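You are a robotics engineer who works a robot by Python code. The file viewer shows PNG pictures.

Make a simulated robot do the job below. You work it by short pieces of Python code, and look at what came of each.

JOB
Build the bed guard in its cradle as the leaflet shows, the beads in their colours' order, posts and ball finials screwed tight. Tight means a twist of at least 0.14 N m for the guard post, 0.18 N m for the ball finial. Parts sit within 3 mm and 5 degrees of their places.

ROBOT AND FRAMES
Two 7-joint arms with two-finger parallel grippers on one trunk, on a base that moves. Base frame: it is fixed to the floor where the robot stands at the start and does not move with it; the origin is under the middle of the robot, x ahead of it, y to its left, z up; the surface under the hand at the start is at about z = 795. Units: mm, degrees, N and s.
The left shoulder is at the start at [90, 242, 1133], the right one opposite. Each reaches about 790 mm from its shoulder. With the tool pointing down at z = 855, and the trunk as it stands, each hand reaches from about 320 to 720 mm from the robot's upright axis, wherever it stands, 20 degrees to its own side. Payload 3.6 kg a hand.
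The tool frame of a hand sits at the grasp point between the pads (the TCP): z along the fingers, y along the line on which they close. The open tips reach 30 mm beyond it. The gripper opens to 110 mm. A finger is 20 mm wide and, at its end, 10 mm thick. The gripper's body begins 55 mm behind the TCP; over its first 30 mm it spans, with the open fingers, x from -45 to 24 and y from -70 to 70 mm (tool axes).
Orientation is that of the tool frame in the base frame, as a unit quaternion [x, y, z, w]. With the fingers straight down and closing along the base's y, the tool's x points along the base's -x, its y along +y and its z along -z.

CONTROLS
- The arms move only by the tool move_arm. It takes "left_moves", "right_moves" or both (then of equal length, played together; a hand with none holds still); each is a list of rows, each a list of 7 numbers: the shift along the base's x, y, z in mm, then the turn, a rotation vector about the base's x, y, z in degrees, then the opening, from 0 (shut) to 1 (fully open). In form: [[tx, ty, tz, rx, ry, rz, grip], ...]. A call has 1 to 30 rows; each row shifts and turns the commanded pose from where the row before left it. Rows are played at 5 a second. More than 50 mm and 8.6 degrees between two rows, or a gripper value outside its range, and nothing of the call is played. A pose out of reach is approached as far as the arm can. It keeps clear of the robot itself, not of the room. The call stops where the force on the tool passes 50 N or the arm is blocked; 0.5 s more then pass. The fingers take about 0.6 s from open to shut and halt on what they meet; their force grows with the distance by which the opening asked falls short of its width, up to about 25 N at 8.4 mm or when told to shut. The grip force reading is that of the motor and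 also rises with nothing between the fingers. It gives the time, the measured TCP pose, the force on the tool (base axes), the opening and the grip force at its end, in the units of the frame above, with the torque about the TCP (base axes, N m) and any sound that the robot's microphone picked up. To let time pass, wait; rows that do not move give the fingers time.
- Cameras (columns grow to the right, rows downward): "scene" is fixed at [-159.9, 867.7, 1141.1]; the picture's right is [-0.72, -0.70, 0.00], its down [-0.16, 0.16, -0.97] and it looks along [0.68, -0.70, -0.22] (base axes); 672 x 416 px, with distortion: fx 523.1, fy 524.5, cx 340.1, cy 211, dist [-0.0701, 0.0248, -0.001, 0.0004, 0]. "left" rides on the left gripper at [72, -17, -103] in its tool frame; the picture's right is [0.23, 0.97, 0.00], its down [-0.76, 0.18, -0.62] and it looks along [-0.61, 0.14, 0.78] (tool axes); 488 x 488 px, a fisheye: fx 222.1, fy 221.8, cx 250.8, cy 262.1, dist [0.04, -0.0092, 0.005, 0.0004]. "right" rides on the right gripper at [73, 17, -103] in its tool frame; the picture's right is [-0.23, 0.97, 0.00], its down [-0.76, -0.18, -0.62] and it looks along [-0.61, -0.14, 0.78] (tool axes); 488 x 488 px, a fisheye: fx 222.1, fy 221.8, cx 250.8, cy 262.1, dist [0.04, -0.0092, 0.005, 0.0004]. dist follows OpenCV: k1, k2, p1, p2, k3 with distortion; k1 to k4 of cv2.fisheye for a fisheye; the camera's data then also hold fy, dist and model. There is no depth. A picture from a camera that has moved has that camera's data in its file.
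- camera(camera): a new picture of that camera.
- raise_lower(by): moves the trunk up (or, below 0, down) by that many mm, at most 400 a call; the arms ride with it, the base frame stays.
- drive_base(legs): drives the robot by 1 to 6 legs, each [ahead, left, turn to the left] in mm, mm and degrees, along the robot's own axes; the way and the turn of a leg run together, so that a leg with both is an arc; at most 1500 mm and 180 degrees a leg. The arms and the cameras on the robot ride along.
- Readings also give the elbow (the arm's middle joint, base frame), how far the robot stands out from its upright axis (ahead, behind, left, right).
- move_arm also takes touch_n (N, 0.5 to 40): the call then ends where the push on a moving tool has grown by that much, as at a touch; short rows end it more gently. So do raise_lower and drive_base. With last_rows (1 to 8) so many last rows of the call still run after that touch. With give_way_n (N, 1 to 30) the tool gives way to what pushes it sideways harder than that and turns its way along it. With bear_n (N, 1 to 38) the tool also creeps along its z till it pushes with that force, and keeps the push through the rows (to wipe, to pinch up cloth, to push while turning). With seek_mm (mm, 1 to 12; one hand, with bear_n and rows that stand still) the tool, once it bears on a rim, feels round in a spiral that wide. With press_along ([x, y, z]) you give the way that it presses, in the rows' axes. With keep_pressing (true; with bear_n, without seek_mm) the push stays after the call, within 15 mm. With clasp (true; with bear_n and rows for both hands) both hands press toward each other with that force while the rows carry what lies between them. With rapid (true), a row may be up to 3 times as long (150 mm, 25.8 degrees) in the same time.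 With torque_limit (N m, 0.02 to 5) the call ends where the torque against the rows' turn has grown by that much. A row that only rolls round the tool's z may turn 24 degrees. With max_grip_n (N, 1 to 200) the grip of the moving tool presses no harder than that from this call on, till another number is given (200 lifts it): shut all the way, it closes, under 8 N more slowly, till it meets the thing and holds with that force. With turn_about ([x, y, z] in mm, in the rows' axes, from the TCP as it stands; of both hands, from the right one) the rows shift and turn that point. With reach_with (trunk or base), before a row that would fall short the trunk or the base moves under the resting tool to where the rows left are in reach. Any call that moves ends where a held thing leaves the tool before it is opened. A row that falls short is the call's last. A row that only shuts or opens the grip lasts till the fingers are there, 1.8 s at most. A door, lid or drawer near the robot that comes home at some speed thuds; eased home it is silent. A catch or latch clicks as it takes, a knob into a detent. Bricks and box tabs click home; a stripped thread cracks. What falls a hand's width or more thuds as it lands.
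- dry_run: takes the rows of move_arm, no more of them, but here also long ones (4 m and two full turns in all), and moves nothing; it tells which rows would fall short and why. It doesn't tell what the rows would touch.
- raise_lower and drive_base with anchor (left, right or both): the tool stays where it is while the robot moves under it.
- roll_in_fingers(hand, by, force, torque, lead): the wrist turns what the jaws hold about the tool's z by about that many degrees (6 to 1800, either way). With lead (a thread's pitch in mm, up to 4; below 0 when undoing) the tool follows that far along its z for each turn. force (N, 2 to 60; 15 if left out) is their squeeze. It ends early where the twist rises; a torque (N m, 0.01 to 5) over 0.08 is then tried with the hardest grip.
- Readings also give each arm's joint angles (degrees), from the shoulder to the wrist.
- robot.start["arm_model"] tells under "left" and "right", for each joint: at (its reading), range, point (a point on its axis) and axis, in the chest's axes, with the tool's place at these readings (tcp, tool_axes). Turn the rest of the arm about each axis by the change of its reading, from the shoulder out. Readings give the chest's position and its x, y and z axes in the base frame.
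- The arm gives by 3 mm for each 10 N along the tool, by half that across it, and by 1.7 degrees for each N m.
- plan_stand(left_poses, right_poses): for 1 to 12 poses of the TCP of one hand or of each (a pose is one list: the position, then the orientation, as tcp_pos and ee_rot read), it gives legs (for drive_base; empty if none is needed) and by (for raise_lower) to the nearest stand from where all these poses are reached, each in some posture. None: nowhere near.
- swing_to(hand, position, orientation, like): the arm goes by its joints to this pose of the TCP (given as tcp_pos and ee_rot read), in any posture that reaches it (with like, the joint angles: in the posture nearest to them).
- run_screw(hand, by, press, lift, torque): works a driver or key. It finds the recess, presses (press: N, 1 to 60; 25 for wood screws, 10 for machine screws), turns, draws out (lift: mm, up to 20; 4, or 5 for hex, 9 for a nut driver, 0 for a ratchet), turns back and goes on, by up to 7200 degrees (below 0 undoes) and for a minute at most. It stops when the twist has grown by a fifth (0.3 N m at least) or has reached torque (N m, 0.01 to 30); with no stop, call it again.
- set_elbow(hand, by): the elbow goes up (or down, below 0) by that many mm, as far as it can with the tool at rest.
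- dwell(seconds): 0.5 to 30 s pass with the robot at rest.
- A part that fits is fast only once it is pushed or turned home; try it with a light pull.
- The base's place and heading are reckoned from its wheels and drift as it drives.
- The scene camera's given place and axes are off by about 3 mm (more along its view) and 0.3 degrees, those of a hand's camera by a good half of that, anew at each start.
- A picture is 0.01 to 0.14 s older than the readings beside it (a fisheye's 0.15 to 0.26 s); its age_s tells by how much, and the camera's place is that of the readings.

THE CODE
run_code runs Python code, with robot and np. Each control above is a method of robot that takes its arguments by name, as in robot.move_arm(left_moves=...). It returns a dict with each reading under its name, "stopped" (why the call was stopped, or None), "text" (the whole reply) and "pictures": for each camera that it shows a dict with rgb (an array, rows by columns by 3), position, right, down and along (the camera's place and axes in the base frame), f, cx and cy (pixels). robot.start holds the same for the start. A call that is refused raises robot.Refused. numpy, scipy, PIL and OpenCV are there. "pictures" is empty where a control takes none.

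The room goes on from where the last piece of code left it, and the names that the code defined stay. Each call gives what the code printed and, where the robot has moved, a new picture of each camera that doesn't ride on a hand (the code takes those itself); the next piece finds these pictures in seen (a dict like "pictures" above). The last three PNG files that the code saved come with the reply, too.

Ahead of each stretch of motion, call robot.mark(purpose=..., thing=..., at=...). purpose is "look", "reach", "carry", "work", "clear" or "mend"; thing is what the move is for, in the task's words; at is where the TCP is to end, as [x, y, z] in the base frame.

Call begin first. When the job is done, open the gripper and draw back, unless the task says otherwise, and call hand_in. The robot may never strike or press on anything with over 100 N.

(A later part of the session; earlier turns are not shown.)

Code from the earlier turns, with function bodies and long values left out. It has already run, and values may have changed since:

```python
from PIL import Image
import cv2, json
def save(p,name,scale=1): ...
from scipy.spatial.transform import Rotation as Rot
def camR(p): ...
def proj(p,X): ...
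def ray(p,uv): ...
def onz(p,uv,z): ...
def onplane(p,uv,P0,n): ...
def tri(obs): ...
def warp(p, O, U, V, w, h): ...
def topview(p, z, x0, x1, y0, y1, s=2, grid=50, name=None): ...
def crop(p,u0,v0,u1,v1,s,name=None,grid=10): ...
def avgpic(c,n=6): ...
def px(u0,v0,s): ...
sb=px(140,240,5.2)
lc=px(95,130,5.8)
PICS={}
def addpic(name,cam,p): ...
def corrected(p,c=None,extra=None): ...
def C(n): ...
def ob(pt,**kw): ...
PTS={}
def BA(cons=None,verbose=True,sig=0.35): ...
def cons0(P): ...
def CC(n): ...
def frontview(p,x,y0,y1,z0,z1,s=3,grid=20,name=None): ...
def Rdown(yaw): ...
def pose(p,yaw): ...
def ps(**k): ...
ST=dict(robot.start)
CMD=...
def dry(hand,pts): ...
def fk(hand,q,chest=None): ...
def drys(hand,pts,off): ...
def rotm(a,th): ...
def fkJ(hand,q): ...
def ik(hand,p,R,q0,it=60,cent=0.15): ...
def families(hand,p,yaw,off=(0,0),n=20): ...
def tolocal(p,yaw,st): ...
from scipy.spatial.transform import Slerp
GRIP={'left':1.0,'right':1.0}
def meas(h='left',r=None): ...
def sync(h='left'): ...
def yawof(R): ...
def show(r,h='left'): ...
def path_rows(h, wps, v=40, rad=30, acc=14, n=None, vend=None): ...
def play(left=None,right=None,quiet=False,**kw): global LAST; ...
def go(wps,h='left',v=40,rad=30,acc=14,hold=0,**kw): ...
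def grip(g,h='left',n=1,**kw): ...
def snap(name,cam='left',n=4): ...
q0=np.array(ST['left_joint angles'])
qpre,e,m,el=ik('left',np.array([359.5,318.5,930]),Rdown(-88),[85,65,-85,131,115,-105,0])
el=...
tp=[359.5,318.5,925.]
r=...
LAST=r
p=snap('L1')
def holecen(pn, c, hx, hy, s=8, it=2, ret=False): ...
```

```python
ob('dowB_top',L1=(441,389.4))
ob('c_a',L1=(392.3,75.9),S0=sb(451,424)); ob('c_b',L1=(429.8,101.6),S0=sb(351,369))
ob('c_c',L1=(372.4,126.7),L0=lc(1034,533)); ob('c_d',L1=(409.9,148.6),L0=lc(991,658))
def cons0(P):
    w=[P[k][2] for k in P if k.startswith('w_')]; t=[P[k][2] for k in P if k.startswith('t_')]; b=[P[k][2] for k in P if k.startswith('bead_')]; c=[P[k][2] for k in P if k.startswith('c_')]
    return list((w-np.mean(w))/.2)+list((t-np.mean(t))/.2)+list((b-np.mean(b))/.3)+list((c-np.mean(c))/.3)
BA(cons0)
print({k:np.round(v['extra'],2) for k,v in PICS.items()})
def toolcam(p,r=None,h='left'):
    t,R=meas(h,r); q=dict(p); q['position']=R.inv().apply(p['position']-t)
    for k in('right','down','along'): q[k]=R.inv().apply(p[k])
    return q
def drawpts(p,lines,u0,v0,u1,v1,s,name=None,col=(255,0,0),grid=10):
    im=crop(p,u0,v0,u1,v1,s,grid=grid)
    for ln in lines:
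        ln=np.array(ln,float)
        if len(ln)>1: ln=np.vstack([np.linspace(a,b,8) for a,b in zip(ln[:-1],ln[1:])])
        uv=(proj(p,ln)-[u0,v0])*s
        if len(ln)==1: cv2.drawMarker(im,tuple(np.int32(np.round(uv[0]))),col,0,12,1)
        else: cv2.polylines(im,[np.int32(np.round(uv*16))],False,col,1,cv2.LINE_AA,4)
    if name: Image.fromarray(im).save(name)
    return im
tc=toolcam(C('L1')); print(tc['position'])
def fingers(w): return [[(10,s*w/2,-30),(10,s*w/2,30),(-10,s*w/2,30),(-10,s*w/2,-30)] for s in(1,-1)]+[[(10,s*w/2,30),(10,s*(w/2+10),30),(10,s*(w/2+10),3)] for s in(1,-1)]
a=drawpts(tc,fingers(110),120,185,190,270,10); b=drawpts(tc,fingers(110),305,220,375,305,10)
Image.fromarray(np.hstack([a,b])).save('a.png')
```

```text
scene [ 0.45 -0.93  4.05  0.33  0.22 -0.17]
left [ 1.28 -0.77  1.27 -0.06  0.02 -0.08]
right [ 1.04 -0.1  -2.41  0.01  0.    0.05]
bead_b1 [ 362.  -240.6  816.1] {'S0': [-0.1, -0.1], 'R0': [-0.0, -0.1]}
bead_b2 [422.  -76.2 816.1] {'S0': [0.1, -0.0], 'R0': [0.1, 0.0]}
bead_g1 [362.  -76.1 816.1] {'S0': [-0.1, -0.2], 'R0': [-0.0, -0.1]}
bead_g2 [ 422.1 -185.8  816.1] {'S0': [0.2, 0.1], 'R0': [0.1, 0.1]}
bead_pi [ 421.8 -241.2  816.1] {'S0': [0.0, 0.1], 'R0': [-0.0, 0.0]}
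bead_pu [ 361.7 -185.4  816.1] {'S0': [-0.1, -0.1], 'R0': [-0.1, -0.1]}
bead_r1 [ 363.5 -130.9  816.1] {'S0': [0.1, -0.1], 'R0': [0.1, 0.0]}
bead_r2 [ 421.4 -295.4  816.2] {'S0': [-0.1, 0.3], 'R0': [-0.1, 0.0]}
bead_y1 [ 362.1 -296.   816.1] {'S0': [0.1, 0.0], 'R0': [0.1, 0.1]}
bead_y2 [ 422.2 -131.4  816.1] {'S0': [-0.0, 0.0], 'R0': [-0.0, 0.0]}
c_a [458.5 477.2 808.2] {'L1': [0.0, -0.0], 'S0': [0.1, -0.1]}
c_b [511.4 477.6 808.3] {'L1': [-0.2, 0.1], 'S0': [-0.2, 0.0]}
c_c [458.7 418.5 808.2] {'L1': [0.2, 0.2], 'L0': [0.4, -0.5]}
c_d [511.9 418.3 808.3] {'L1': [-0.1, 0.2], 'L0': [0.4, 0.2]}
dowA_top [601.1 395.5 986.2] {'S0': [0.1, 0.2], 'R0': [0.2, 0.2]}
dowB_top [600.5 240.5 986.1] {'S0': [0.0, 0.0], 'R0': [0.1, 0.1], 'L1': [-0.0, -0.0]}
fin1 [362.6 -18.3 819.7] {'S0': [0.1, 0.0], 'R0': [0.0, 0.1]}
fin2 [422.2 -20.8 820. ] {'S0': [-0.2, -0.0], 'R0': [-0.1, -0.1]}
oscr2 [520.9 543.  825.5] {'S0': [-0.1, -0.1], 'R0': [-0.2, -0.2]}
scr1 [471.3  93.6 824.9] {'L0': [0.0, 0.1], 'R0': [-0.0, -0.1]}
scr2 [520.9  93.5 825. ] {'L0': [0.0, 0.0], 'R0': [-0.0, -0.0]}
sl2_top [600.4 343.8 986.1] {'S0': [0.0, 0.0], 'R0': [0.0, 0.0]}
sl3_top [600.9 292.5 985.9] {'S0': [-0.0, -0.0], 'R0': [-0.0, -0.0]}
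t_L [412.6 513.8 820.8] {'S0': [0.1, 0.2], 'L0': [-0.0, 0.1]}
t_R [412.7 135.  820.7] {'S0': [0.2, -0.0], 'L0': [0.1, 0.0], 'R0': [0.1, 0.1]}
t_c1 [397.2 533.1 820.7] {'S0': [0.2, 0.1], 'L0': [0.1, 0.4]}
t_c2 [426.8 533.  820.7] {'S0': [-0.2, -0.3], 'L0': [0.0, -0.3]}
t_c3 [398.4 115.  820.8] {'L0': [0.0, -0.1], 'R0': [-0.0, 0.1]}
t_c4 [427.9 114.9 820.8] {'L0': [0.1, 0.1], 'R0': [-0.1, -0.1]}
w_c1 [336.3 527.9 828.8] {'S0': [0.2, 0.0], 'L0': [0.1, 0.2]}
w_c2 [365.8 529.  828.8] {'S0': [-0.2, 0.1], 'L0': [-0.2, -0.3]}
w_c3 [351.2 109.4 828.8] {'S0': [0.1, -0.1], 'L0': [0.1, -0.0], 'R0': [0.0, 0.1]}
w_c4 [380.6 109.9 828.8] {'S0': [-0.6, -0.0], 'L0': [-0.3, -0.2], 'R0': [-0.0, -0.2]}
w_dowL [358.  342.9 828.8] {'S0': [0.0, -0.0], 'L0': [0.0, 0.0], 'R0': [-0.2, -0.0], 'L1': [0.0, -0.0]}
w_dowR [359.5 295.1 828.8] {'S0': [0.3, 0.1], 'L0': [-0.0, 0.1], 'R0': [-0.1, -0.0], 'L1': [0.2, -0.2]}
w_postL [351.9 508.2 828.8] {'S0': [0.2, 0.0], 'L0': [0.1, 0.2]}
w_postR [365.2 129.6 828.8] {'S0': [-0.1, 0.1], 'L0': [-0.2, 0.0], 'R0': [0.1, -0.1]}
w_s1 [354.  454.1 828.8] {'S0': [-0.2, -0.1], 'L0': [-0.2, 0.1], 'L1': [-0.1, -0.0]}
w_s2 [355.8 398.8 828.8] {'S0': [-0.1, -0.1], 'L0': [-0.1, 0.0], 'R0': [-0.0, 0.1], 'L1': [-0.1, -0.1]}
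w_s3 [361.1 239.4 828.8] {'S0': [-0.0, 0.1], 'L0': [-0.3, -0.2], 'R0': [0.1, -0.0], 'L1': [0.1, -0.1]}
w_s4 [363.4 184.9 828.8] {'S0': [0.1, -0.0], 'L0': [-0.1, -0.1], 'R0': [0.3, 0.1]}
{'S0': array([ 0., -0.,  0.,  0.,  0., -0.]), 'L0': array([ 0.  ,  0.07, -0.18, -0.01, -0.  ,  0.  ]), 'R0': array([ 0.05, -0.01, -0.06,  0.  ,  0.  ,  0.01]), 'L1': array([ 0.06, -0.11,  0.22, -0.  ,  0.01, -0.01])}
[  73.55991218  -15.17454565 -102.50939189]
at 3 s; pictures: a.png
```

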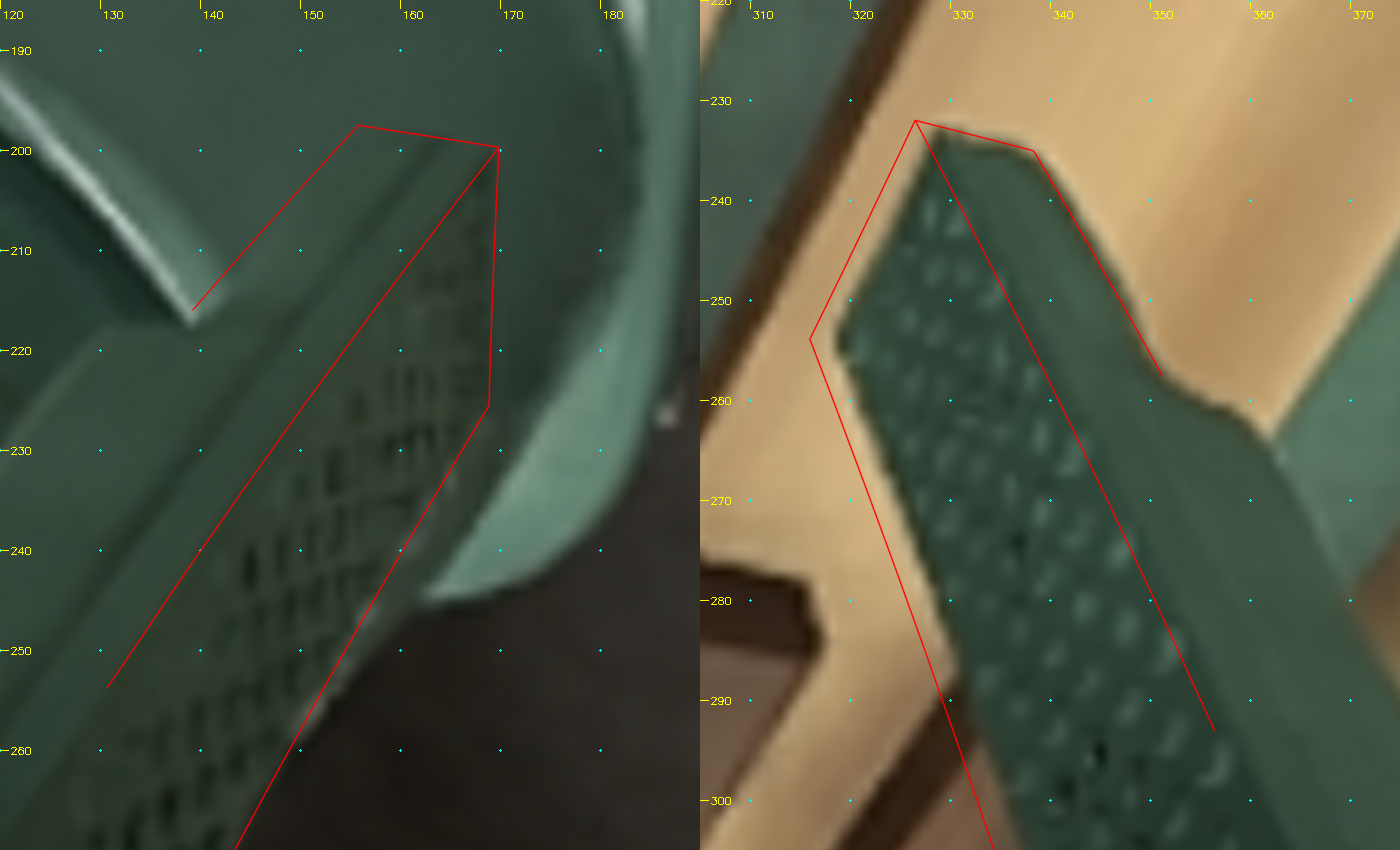

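```python
robot.mark(purpose='reach',thing='white bottom rail',at=[358.4,318.8,833])
lr=path_rows('left',[((358.4,318.8,875),-88,0.42),((358.4,318.8,833),-88,0.42)],n=13)
rr=path_rows('right',[((320,-400,1070),-30,1.0)],v=44,n=13,acc=18)
print(np.round(np.linalg.norm(np.array(rr)[:,:3],axis=1)))
r=play(left=lr,right=rr)
p=snap('L2')
r=grip(0.0,n=2)
p=snap('L3'); save(p,'a.png',2.5)
tc=toolcam(C('L3'))
drawpts(tc,[[(150,s*15,4),(-60,s*15,4)] for s in(1,-1,0)],170,0,330,300,4,'b.png')
```

```text
[11. 26. 38. 38. 38. 38. 38. 38. 38. 38. 31. 19.  8.]
t=6.5 stop=None tcp=[359.2 318.4 834.8] yaw=-87.89 lean=(-0.16,-0.00) d_cmd=[ 0.8 -0.4  1.8] F=[-0.4, -0.4, 0.3] T=[-0.01, 0.0, 0.01] w=46.0 gf=0.0 q=[ 83.  77. -94. 132. 100. -92.  -3.]
   | left joints allow a turn about the tool's z of: [170.0, -170.0]
   | right joints allow a turn about the tool's z of: [340.0, 0.0]
t=6.5 stop=None tcp=[ 320.7 -398.1 1070.7] yaw=-29.66 lean=(0.08,-0.14) d_cmd=[0.7 1.9 0.7] F=[0.5, 0.9, -0.7] T=[0.0, 0.01, 0.0] w=109.8 gf=0.0 q=[ 143.   92. -102.  130. -132.  149. -169.]
   | left joints allow a turn about the tool's z of: [170.0, -170.0]
   | right joints allow a turn about the tool's z of: [340.0, 0.0]
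t=7.2 stop=None tcp=[359.  318.8 834.6] yaw=-87.89 lean=(-0.16,-0.00) d_cmd=[0.6 0.  1.6] F=[-1.0, 0.8, 1.6] T=[0.0, -0.03, 0.02] w=29.6 gf=24.8 q=[ 83.  77. -94. 132. 100. -92.  -3.]
   | left joints allow a turn about the tool's z of: [170.0, -170.0]
at 7 s; pictures: scene, a.png, b.png
```

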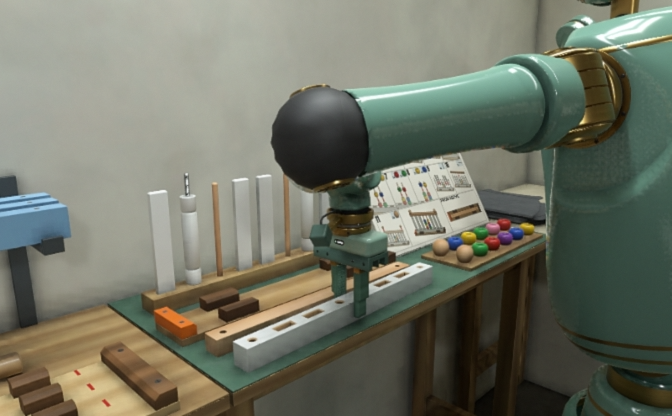

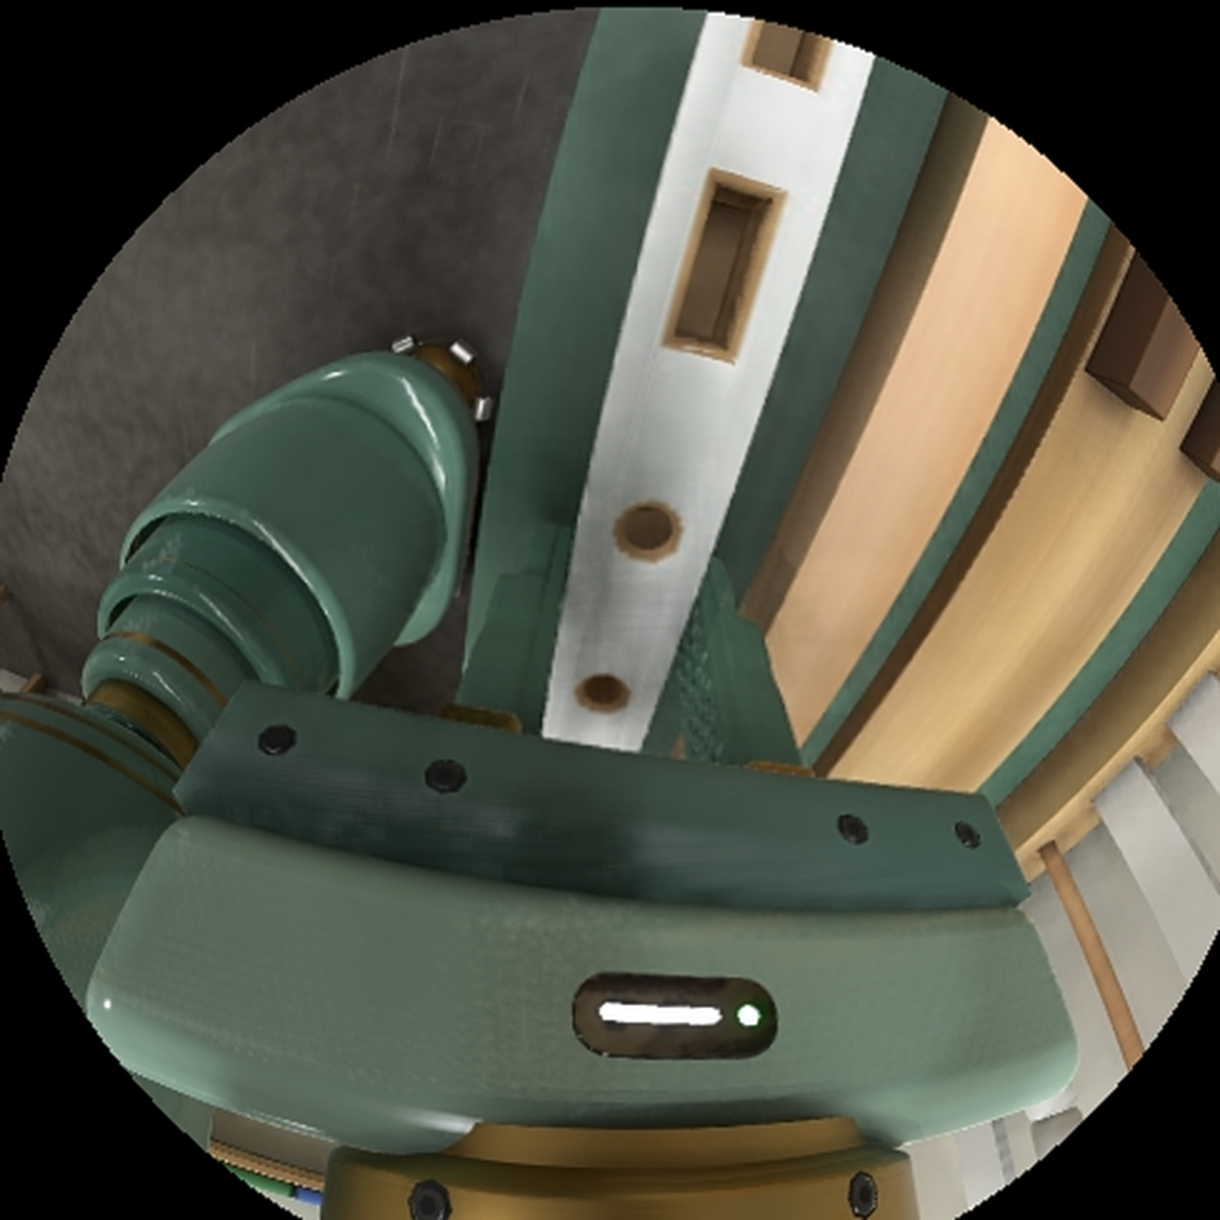

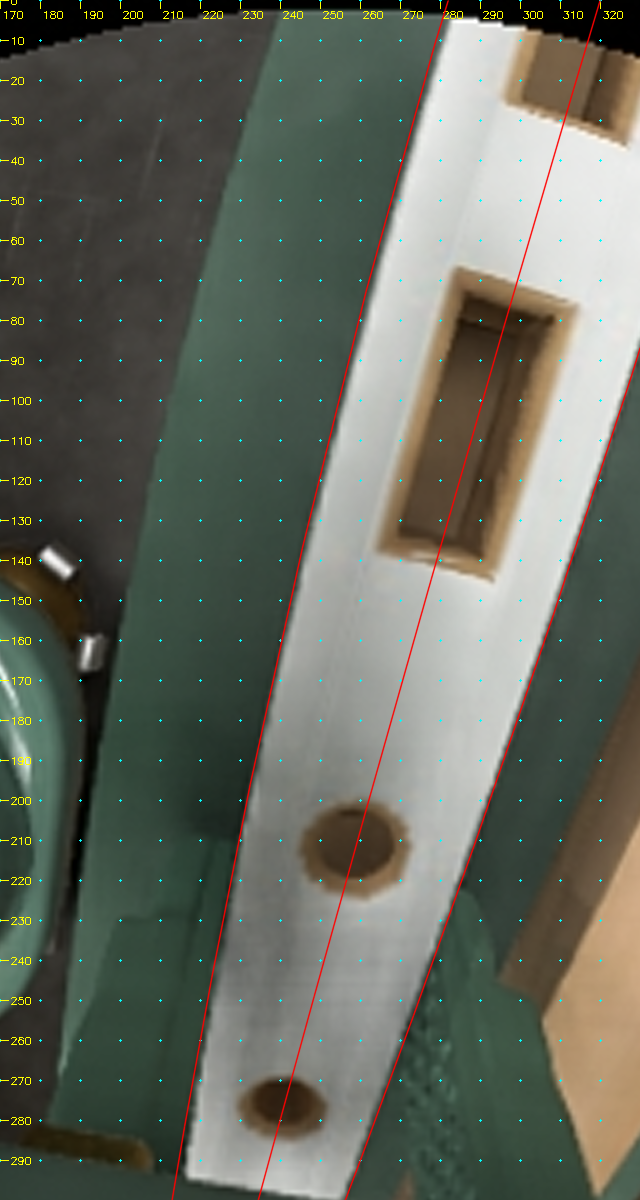

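```python
for i in range(3):
    r=robot.camera(camera='left'); p=r['pictures']['left']
    print(p['position'],p['right'],p['along'],{k:r[k] for k in r if k in('left_tcp_pos','left_ee_rot','time_s')})
print(r['text'])
for n,rr in [('L0',robot.start),('L3',LAST)]:
    t=toolcam(PICS[n],rr); print(n,np.round(t['position'],2),np.round(t['right'],4),np.round(t['along'],4))
for pn in('L2','L3'):
  for n,hy in [('w_s2',23),('w_dowL',12),('w_dowR',12)]:
    uv,c,a=holecen(pn,PTS[n],11,hy); t,R=meas(); print(pn,n,np.round(c,1),round(a),np.round(PTS[n],1),np.round(R.inv().apply(c-t),2))
```

```text
[339.8 390.  937.4] [ 0.9646  0.2635 -0.0012] [ 0.1627 -0.599  -0.7841] {}
[339.8 390.  937.4] [ 0.9646  0.2635 -0.0012] [ 0.1627 -0.599  -0.7841] {}
[339.8 390.  937.4] [ 0.9646  0.2635 -0.0012] [ 0.1627 -0.599  -0.7841] {}
taken
L0 [  71.9  -16.4 -103.3] [2.274e-01 9.739e-01 6.000e-04] [-0.6066  0.1412  0.7824]
L3 [  71.86  -16.86 -102.75] [ 0.2279  0.9736 -0.0015] [-0.6046  0.1428  0.7837]
L2 w_s2 [355.8 396.6 828.8] 513 [355.8 398.8 828.8] [77.89 -0.35  5.84]
L2 w_dowL [357.  341.6 828.8] 189 [358.  342.9 828.8] [22.82 -1.19  5.79]
L2 w_dowR [359.6 295.9 828.8] 213 [359.5 295.1 828.8] [-22.94  -0.23   5.77]
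L3 w_s2 [356.1 396.7 828.8] 516 [355.8 398.8 828.8] [ 7.796e+01 -5.000e-02  5.840e+00]
L3 w_dowL [356.5 340.8 828.8] 203 [358.  342.9 828.8] [22.12 -1.71  5.8 ]
L3 w_dowR [359.9 295.4 828.8] 195 [359.5 295.1 828.8] [-23.41   0.05   5.76]
at 7 s; pictures: none, as the robot has not moved
```

```python
def holecen(pn,c,hx,hy,s=8,it=3,dbg=None):
    p=C(pn) if isinstance(pn,str) else pn; c=np.array(c,float)
    for _ in range(it):
        w=int(2*hy*s)+1; h=int(2*hx*s)+1
        im=warp(p,[c[0]+hx,c[1]+hy,c[2]],[0,-1/s,0],[-1/s,0,0],w,h).astype(float)
        b=im[...,2]; j,i=np.mgrid[:h,:w]; e=np.zeros((h,w),bool); e[:6]=e[-6:]=True; e[:,:6]=e[:,-6:]=True
        A=np.stack([np.ones((h,w)),i/w,j/h,i*j/w/h,(i/w)**2,(j/h)**2],-1); bg=A@np.linalg.lstsq(A[e],b[e],rcond=None)[0]
        m=np.clip((0.84-b/bg)/0.16,0,1)
        n,lab=cv2.connectedComponents((m>0).astype(np.uint8)); m=m*(lab==lab[h//2,w//2])
        c=np.array([c[0]+hx-(m*j).sum()/m.sum()/s,c[1]+hy-(m*i).sum()/m.sum()/s,c[2]])
    return proj(p,c),c,m.sum()/s/s
for pn in('L1','L2','L3'):
  for n,hy in [('w_s2',21),('w_dowL',11),('w_dowR',11)]+([('w_s1',21),('w_s3',21)] if pn=='L1' else []):
    uv,c,a=holecen(pn,PTS[n],10.5,hy); t,R=meas(); print(pn,n,np.round(uv,1),np.round(c,1),round(a),np.round(PTS[n],1),np.round(R.inv().apply(c-t),2))
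    if pn!='L3': ob(n,**{pn:uv})
BA(cons0)
print({k:np.round(v['extra'],2) for k,v in PICS.items() if 'extra' in v})
for n,hy in [('w_s2',21),('w_dowL',11),('w_dowR',11)]:
    uv,c,a=holecen('L3',PTS[n],10.5,hy); t,R=meas(); print(n,np.round(c,1),np.round(R.inv().apply(c-t),2))
```

```text
L1 w_s2 [269.7 106.4] [355.9 398.8 828.8] 507 [355.8 398.8 828.8] [80.1  -0.17  5.84]
L1 w_dowL [254. 168.] [358.  342.7 828.8] 165 [358.  342.9 828.8] [23.96 -0.12  5.79]
L1 w_dowR [242.5 214.3] [359.5 294.8 828.8] 165 [359.5 295.1 828.8] [-24.02  -0.38   5.77]
L1 w_s1 [286.9  44.7] [354.1 454.2 828.8] 509 [354.  454.1 828.8] [1.3544e+02 6.0000e-02 5.8200e+00]
L1 w_s3 [232.1 257.9] [361.1 238.9 828.8] 490 [361.1 239.4 828.8] [-79.96  -0.78   5.79]
L2 w_s2 [287.8 105.1] [356.1 397.3 828.8] 495 [355.8 398.8 828.8] [ 7.852e+01 -4.000e-02  5.840e+00]
L2 w_dowL [257.6 211.3] [358.  341.9 828.8] 168 [358.  342.9 828.8] [23.17 -0.15  5.79]
L2 w_dowR [239.8 276.6] [359.8 294.5 828.8] 169 [359.5 295.1 828.8] [-24.3   -0.13   5.77]
L3 w_s2 [288.8 106.2] [356.4 397.4 828.8] 497 [355.8 398.8 828.8] [78.64  0.31  5.84]
L3 w_dowL [258.7 212.1] [358.4 342.1 828.8] 168 [358.  342.9 828.8] [23.32  0.26  5.79]
L3 w_dowR [240.6 277.3] [360.1 294.6 828.8] 172 [359.5 295.1 828.8] [-24.25   0.25   5.76]
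scene [ 0.71 -0.75  3.07  0.33  0.21 -0.16]
left [ 1.12 -1.24  0.81 -0.02  0.03 -0.07]
right [ 0.37 -0.01 -2.62  0.03  0.02  0.06]
bead_b1 [ 361.9 -242.   815.6] {'S0': [-0.1, -0.1], 'R0': [-0.0, -0.1]}
bead_b2 [421.9 -77.2 815.6] {'S0': [0.1, -0.0], 'R0': [0.1, 0.0]}
bead_g1 [361.8 -77.1 815.6] {'S0': [-0.1, -0.2], 'R0': [-0.0, -0.1]}
bead_g2 [ 422.1 -187.   815.7] {'S0': [0.2, 0.1], 'R0': [0.1, 0.1]}
bead_pi [ 421.8 -242.6  815.7] {'S0': [0.0, 0.1], 'R0': [0.0, 0.0]}
bead_pu [ 361.5 -186.7  815.6] {'S0': [-0.1, -0.1], 'R0': [-0.1, -0.1]}
bead_r1 [ 363.4 -132.   815.6] {'S0': [0.1, -0.1], 'R0': [0.1, 0.0]}
bead_r2 [ 421.4 -296.9  815.7] {'S0': [-0.0, 0.3], 'R0': [-0.1, 0.0]}
bead_y1 [ 362.  -297.5  815.7] {'S0': [0.1, 0.0], 'R0': [0.1, 0.1]}
bead_y2 [ 422.2 -132.6  815.7] {'S0': [-0.0, 0.0], 'R0': [-0.0, 0.0]}
c_a [458.4 477.1 807.7] {'L1': [0.0, -0.0], 'S0': [0.1, -0.1]}
c_b [511.4 477.5 807.8] {'L1': [-0.1, 0.1], 'S0': [-0.2, 0.0]}
c_c [458.7 418.3 807.7] {'L1': [0.2, 0.2], 'L0': [0.4, -0.5]}
c_d [512.  418.1 807.7] {'L1': [-0.1, 0.2], 'L0': [0.4, 0.1]}
dowA_top [601.3 395.3 986. ] {'S0': [0.1, 0.2], 'R0': [0.2, 0.2]}
dowB_top [600.7 240.2 985.9] {'S0': [-0.0, -0.0], 'R0': [0.1, 0.1], 'L1': [-0.1, -0.0]}
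fin1 [362.4 -19.2 819.3] {'S0': [0.1, 0.0], 'R0': [0.0, 0.0]}
fin2 [422.2 -21.8 819.5] {'S0': [-0.2, -0.0], 'R0': [-0.1, -0.2]}
oscr2 [521. 543. 825.] {'S0': [-0.1, -0.1], 'R0': [-0.2, -0.2]}
scr1 [471.3  92.8 824.5] {'L0': [0.0, 0.1], 'R0': [-0.0, -0.1]}
scr2 [521.   92.8 824.7] {'L0': [0.0, 0.0], 'R0': [-0.0, -0.0]}
sl2_top [600.6 343.5 985.9] {'S0': [-0.0, -0.0], 'R0': [-0.0, -0.0]}
sl3_top [601.1 292.1 985.7] {'S0': [-0.0, -0.0], 'R0': [-0.0, -0.0]}
t_L [412.5 513.7 820.3] {'S0': [0.1, 0.2], 'L0': [-0.0, 0.1]}
t_R [412.6 134.3 820.3] {'S0': [0.2, -0.0], 'L0': [0.1, 0.0], 'R0': [0.0, 0.1]}
t_c1 [397.1 533.1 820.3] {'S0': [0.2, 0.1], 'L0': [0.1, 0.4]}
t_c2 [426.7 533.  820.2] {'S0': [-0.2, -0.4], 'L0': [0.0, -0.4]}
t_c3 [398.3 114.3 820.3] {'L0': [0.0, -0.1], 'R0': [-0.0, 0.1]}
t_c4 [427.9 114.2 820.3] {'L0': [0.2, 0.1], 'R0': [-0.2, -0.1]}
w_c1 [336.1 527.9 828.3] {'S0': [0.2, 0.0], 'L0': [0.1, 0.2]}
w_c2 [365.6 529.  828.4] {'S0': [-0.2, 0.1], 'L0': [-0.2, -0.3]}
w_c3 [351.  108.7 828.3] {'S0': [0.1, -0.1], 'L0': [0.1, -0.0], 'R0': [0.0, 0.1]}
w_c4 [380.5 109.2 828.3] {'S0': [-0.6, -0.0], 'L0': [-0.3, -0.2], 'R0': [-0.0, -0.2]}
w_dowL [357.8 342.6 828.3] {'S0': [0.1, 0.0], 'L0': [0.1, -0.1], 'R0': [-0.1, -0.1], 'L1': [-0.0, -0.1], 'L2': [0.1, 0.0]}
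w_dowR [359.4 294.8 828.3] {'S0': [0.3, 0.1], 'L0': [-0.0, 0.1], 'R0': [-0.1, 0.0], 'L1': [0.2, -0.2], 'L2': [-0.1, 0.1]}
w_postL [351.7 508.1 828.3] {'S0': [0.2, 0.0], 'L0': [0.1, 0.2]}
w_postR [365.1 129.  828.3] {'S0': [-0.1, 0.1], 'L0': [-0.2, 0.0], 'R0': [0.1, -0.1]}
w_s1 [353.8 453.9 828.3] {'S0': [-0.2, -0.0], 'L0': [-0.2, 0.1], 'L1': [-0.2, -0.0]}
w_s2 [355.7 398.4 828.3] {'S0': [-0.1, -0.2], 'L0': [-0.2, 0.1], 'R0': [-0.0, 0.1], 'L1': [-0.1, 0.3], 'L2': [-0.0, -0.2]}
w_s3 [361.  238.8 828.3] {'S0': [-0.0, 0.1], 'L0': [-0.3, -0.2], 'R0': [0.1, -0.0], 'L1': [0.1, -0.2]}
w_s4 [363.2 184.3 828.3] {'S0': [0.1, -0.0], 'L0': [-0.1, -0.0], 'R0': [0.3, 0.1]}
{'S0': array([ 0., -0.,  0.,  0.,  0., -0.]), 'L0': array([-0.01,  0.06, -0.15, -0.01, -0.01,  0.01]), 'R0': array([ 0.02, -0.  , -0.06,  0.  ,  0.  ,  0.01]), 'L1': array([ 0.02,  0.12,  0.73,  0.02,  0.02, -0.02]), 'L2': array([ 0.05, -0.26, -0.42, -0.02, -0.01,  0.  ])}
w_s2 [356.2 397.9 828.3] [79.19  0.08  6.32]
w_dowL [358.2 342.4 828.3] [23.57  0.04  6.27]
w_dowR [359.9 294.5 828.3] [-2.43e+01  2.00e-02  6.26e+00]
at 7 s; pictures: none, as the robot has not moved
```

```python
MOUNT=[]
def snap(name,cam='left',n=4):
    p=addpic(name,cam,avgpic(cam,n))
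    if cam=='left':
        t=toolcam(p); MOUNT.append(np.concatenate([t['position'],np.degrees(Rot.from_matrix(camR(t)@camR(toolcam(PICS['L0'],robot.start)).T).as_rotvec())])); p['read']=dict(left_tcp_pos=LAST['left_tcp_pos'],left_ee_rot=LAST['left_ee_rot'])
    return p
robot.mark(purpose='carry',thing='white bottom rail',at=[496.2,318.3,846])
r=go([((358.4,318.8,885),-88),((496.2,318.3,885),-90),((496.2,318.3,868),-90)],v=32,rad=25,hold=1)
p=snap('L4'); print(np.round(MOUNT[-1],2))
s=snap('S1','scene')
topview(C('L4'),807.7,440,560,300,500,7,grid=10,name='a.png')
crop(s,140,230,420,370,5.5,'b.png',grid=0)
```

```text
t=9.4 stop=None tcp=[496.7 317.7 869. ] yaw=-90.00 lean=(0.00,0.32) d_cmd=[ 0.5 -0.6  1. ] F=[-0.9, 0.0, -1.9] T=[0.04, -0.01, -0.03] w=29.6 gf=25.1 q=[  88.   59.  -87.  103.  113. -101.  -15.]
   | left joints allow a turn about the tool's z of: [160.0, -190.0]
[ 7.4190e+01 -1.6700e+01 -1.0408e+02  6.0000e-02 -6.0000e-02  5.0000e-02]
at 9 s; pictures: scene, a.png, b.png
```

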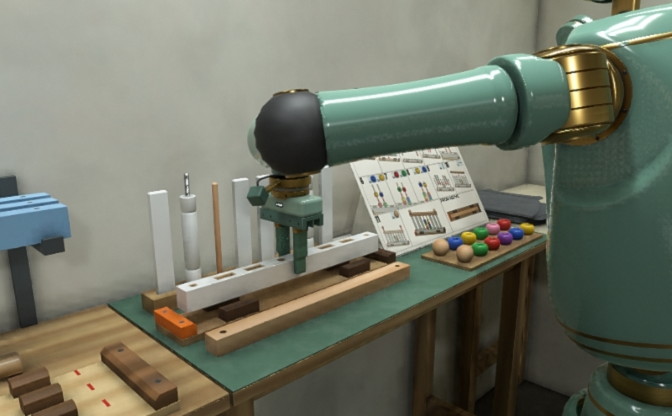

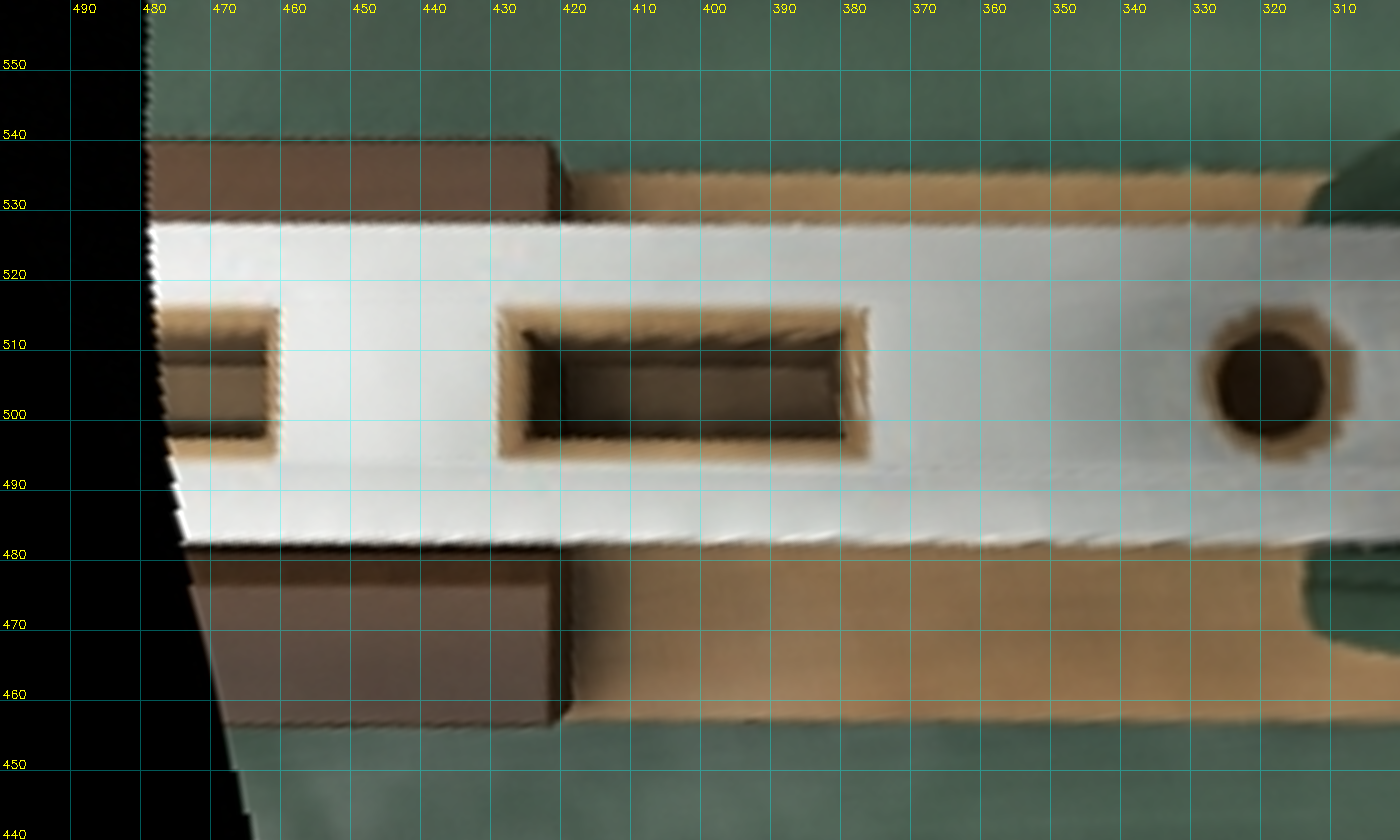

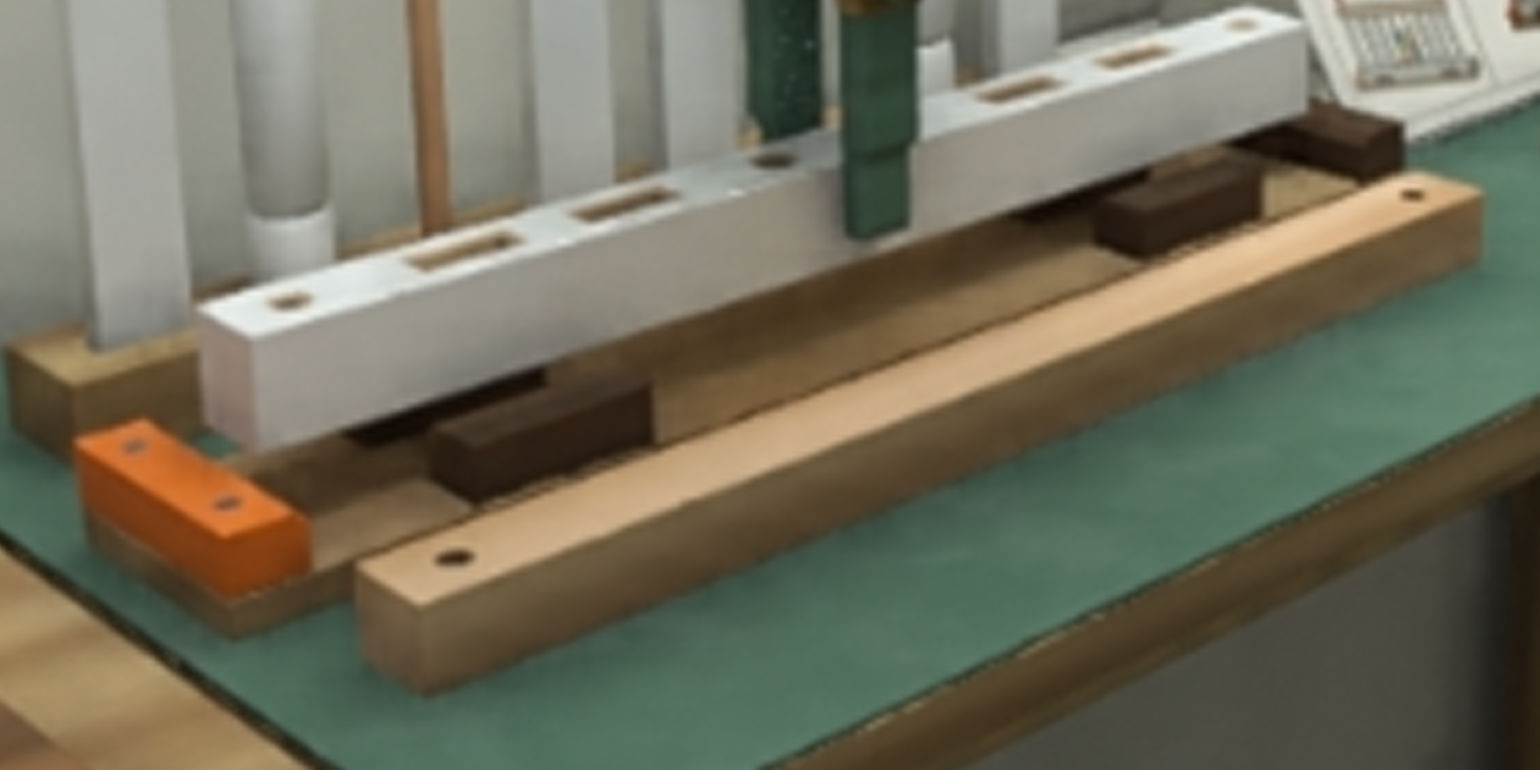

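```python
r=robot.dwell(seconds=0.5); LAST=r; show(r); print(r['chest position'],r['robot x, y, heading'])
p=snap('L5'); print(np.round(MOUNT[-1],2),PICS['L4']['position'],p['position'])
for n,y,hy in [('w_s2',398,21),('w_dowL',342,11)]:
    uv,c,a=holecen('L5',(496.4,y,862.7),10.5,hy); print(n,np.round(c,1),a)
for n,y,hy in [('w_postL',507.6,11),('w_s1',453.5,21),('w_s2',398,21),('w_dowL',342,11),('w_s3',238,21),('w_s4',182.5,21)]:
    uv,c,a=holecen('S1',(496.4,y,862.7),11,hy+2); print(n,np.round(c,1),a)
```

```text
t=9.9 stop=None tcp=[496.6 317.8 868.9] yaw=-90.00 lean=(0.00,0.32) d_cmd=[ 0.4 -0.5  0.9] F=[1.0, -0.2, -2.1] T=[0.01, -0.01, 0.02] w=29.6 gf=24.8 q=[  88.   59.  -87.  103.  113. -101.  -15.]
[70.4, 0.7, 1137.7] [-1.8, -2.9, 0.3]
[ 7.4290e+01 -1.6700e+01 -1.0408e+02  7.0000e-02 -7.0000e-02  8.0000e-02] [480.  391.3 973.5] [479.9 391.5 973.4]
w_s2 [496.9 399.2 862.7] 516.1811679237087
w_dowL [497.1 342.7 862.7] 176.30389534203246
w_postL [497.2 506.5 862.7] 111.98670146127661
w_s1 [496.9 451.6 862.7] 452.99392350429
w_s2 [496.4 397.1 862.7] 432.4638364371499
w_dowL [496.4 341.1 862.7] 190.38280730569966
w_s3 [495.2 238.6 862.7] 392.89604166857157
w_s4 [494.4 185.1 862.7] 344.2016312039126
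at 10 s; pictures: scene
```

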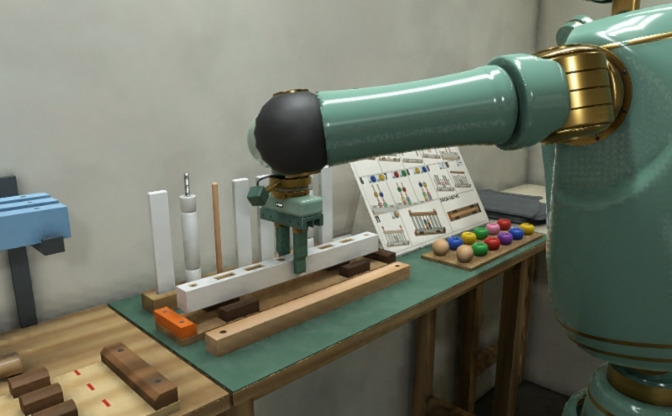

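```python
r=play(left=[[-0.3,0,-5,-0.1,0,0,0]]+[[0,0,-5,-0.1,0,0,0]]*2+[[0,0,-4,0,0,0,0]]+[[0,0,-2,0,0,0,0]]*6,touch_n=7)
p=snap('L6'); print(np.round(MOUNT[-1],2)); s=snap('S2','scene')
crop(s,140,230,420,370,5.5,'b.png',grid=0)
```

```text
t=11.1 stop=stopped in row 4 (left hand): the force on the tool changed by as much as was asked; the commanded pose now lies on the row's line, as far along as the tool got tcp=[496.6 317.3 860.3] yaw=-89.84 lean=(0.00,-0.32) d_cmd=[ 0.7 -1.  23.3] F=[-0.6, -0.4, -2.5] T=[0.02, 0.07, 0.12] w=29.6 gf=24.7 q=[  87.   59.  -87.  102.  112. -100.  -16.]
   | left joints allow a turn about the tool's z of: [160.0, -190.0]
   | stopped in row 4 (left hand): the force on the tool changed by as much as was asked; the commanded pose now lies on the row's line, as far along as the tool got
[ 7.3150e+01 -1.4690e+01 -1.0422e+02 -1.5000e-01  6.0000e-02  7.0000e-02]
at 11 s; pictures: scene, b.png
```

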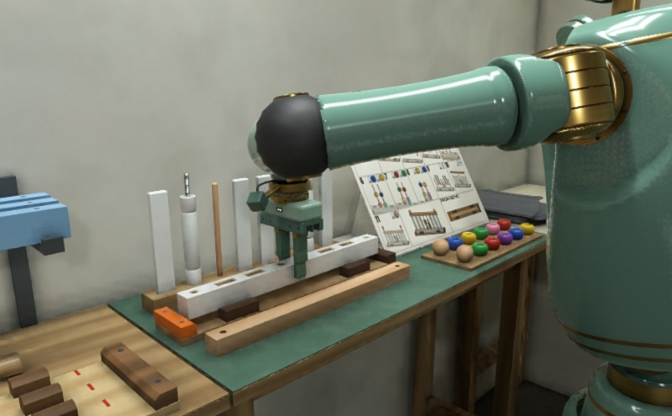

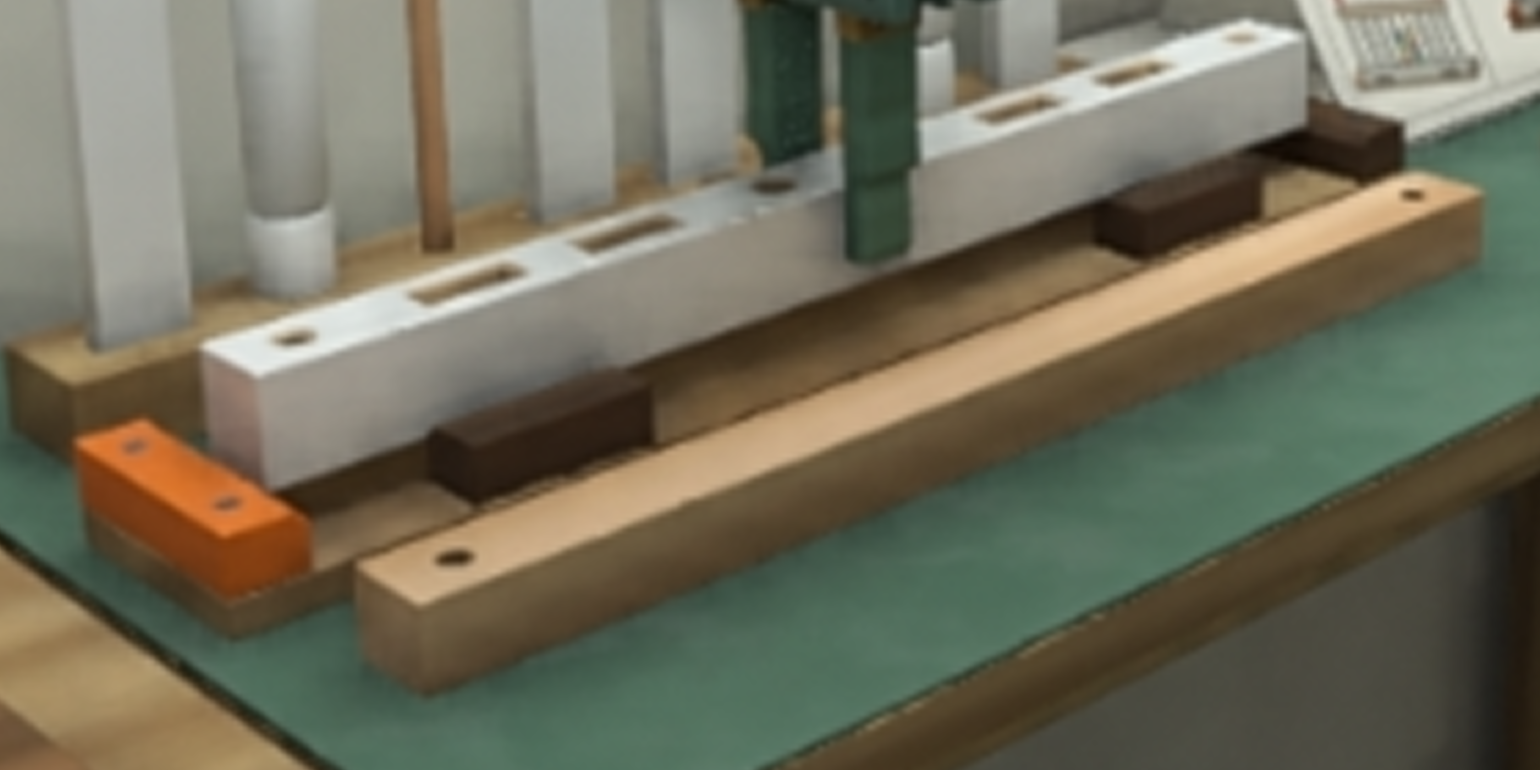

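```python
def profile_edges(p,z,y0,y1,x0,x1,s=10):
    im=warp(p,[x0,y0,z],[0,1.,0],[1/s,0,0],int(y1-y0),int((x1-x0)*s)).astype(float).mean(1)
    g=np.linalg.norm(np.gradient(cv2.GaussianBlur(im[:,None,:],(1,9),2)[:,0],axis=0),axis=1)
    from scipy.signal import find_peaks
    pk,_=find_peaks(g,height=1.0,distance=15); out=[]
    for k in pk:
        a=slice(max(k-8,0),k+9); w=g[a]**2; out.append(round(x0+float((np.arange(len(g))[a]*w).sum()/w.sum())/s,2))
    return out
for n in('L1','L2','L4','L5','L6'):
    print(n,'base',profile_edges(C(n),807.7,350,400,445,550))
for n,z in(('L4',862.7),('L6',854)):
    print(n,'rail',profile_edges(C(n),z,420,432,470,520),profile_edges(C(n),z,355,375,470,520),profile_edges(C(n),z,312,328,470,520))
    print([np.round(holecen(n,(496.4,y,z),10.5,hy)[1],1) for y,hy in[(398,21),(342,11)]])
print(PICS['L6']['position'])
a=topview(C('L6'),807.7,440,560,300,500,7,grid=10,name='a.png')
```

```text
L1 base [450.77, 456.19, 532.88, 535.59]
L2 base [446.19, 455.24, 456.42, 531.47, 533.91, 536.03]
L4 base [457.25, 481.51, 482.53, 483.82, 494.25, 497.12, 507.46, 512.32, 516.0, 527.83, 533.85, 535.25]
L5 base [457.24, 481.55, 482.47, 483.9, 494.16, 497.02, 507.33, 512.41, 515.9, 527.72, 534.8, 536.28]
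L6 base [458.46, 482.86, 483.67, 484.9, 494.66, 497.34, 507.02, 511.62, 515.1, 526.33, 527.45, 537.02]
L4 rail [477.9, 481.97, 489.37, 512.32, 519.62] [481.9, 489.85, 512.09, 517.11] [471.0, 477.8, 482.36, 486.7, 506.34, 511.9, 515.75, 518.93]
[array([497. , 399. , 862.7]), array([497.2, 342.5, 862.7])]
L6 rail [479.16, 483.23, 490.64, 513.14] [483.36, 487.43, 491.31, 513.36, 517.96, 519.16] [472.58, 479.39, 483.97, 488.44, 507.83, 509.35, 513.38, 517.33]
[array([498.2, 397.8, 854. ]), array([498.6, 341.6, 854. ])]
[481.7 391.  964.1]
at 11 s; pictures: a.png
```

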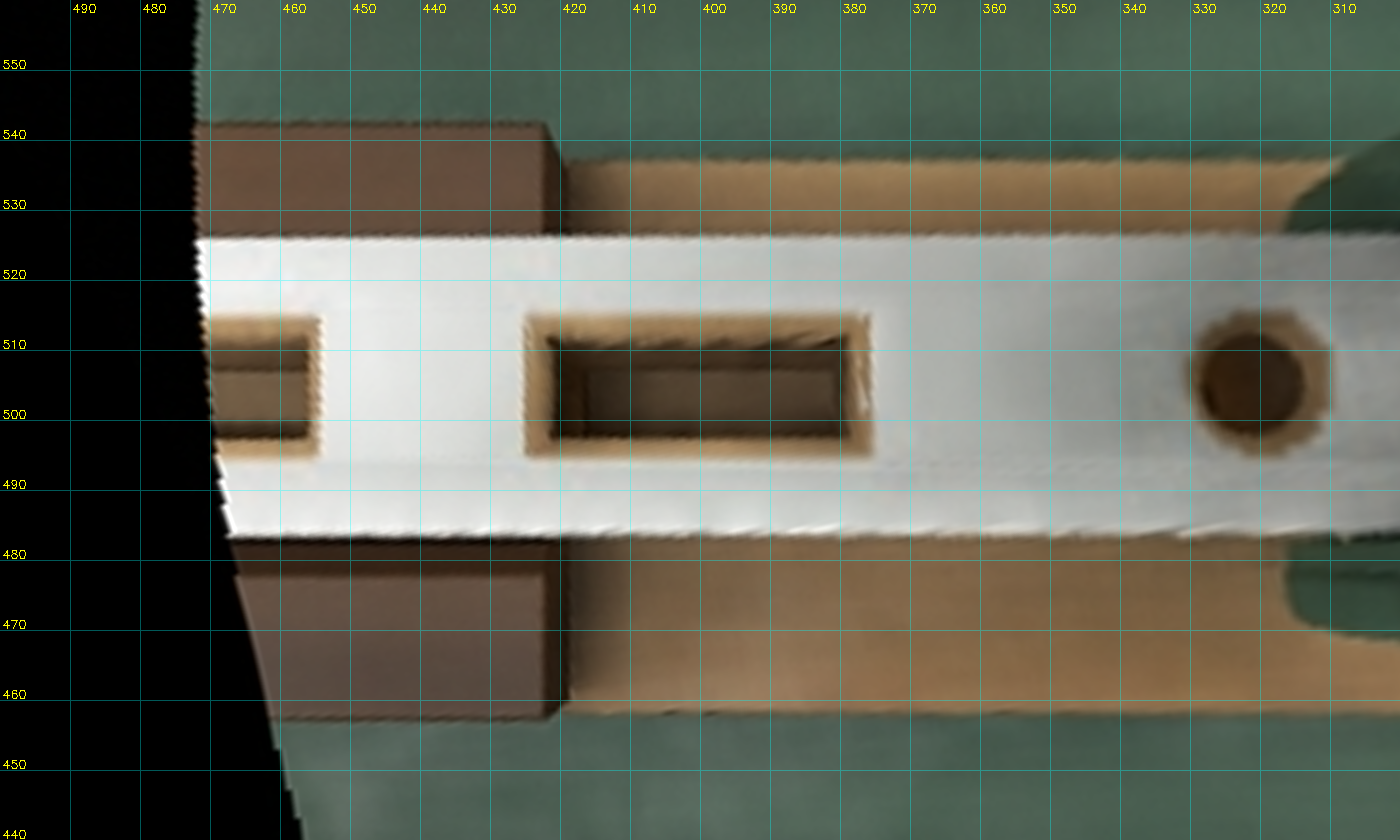

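```python
r=play(left=[[-0.5,0.4,-2,0.25,0,0.1,0]]+[[0,0,-3,0,0,0,0]]*3+[[0,0,-1.5,0,0,0,0]]*6,touch_n=15)
p=snap('L7'); print(np.round(MOUNT[-1],2)); s=snap('S3','scene')
crop(s,140,230,420,370,5.5,'b.png',grid=0)
```

```text
t=14.0 stop=stopped in row 10 (left hand): the force on the tool changed by as much as was asked; the commanded pose now lies on the row's line, as far along as the tool got tcp=[495.6 319.2 846.4] yaw=-90.16 lean=(-0.08,-0.08) d_cmd=[-0.5  1.5  6.1] F=[0.9, -1.4, -1.4] T=[0.21, 0.0, -0.02] w=29.6 gf=25.0 q=[ 85.  59. -87. 102. 110. -98. -17.]
   | left joints allow a turn about the tool's z of: [160.0, -190.0]
   | stopped in row 10 (left hand): the force on the tool changed by as much as was asked; the commanded pose now lies on the row's line, as far along as the tool got
[ 7.3610e+01 -1.4960e+01 -1.0398e+02 -3.0000e-02 -6.0000e-02 -6.0000e-02]
at 14 s; pictures: scene, b.png
```

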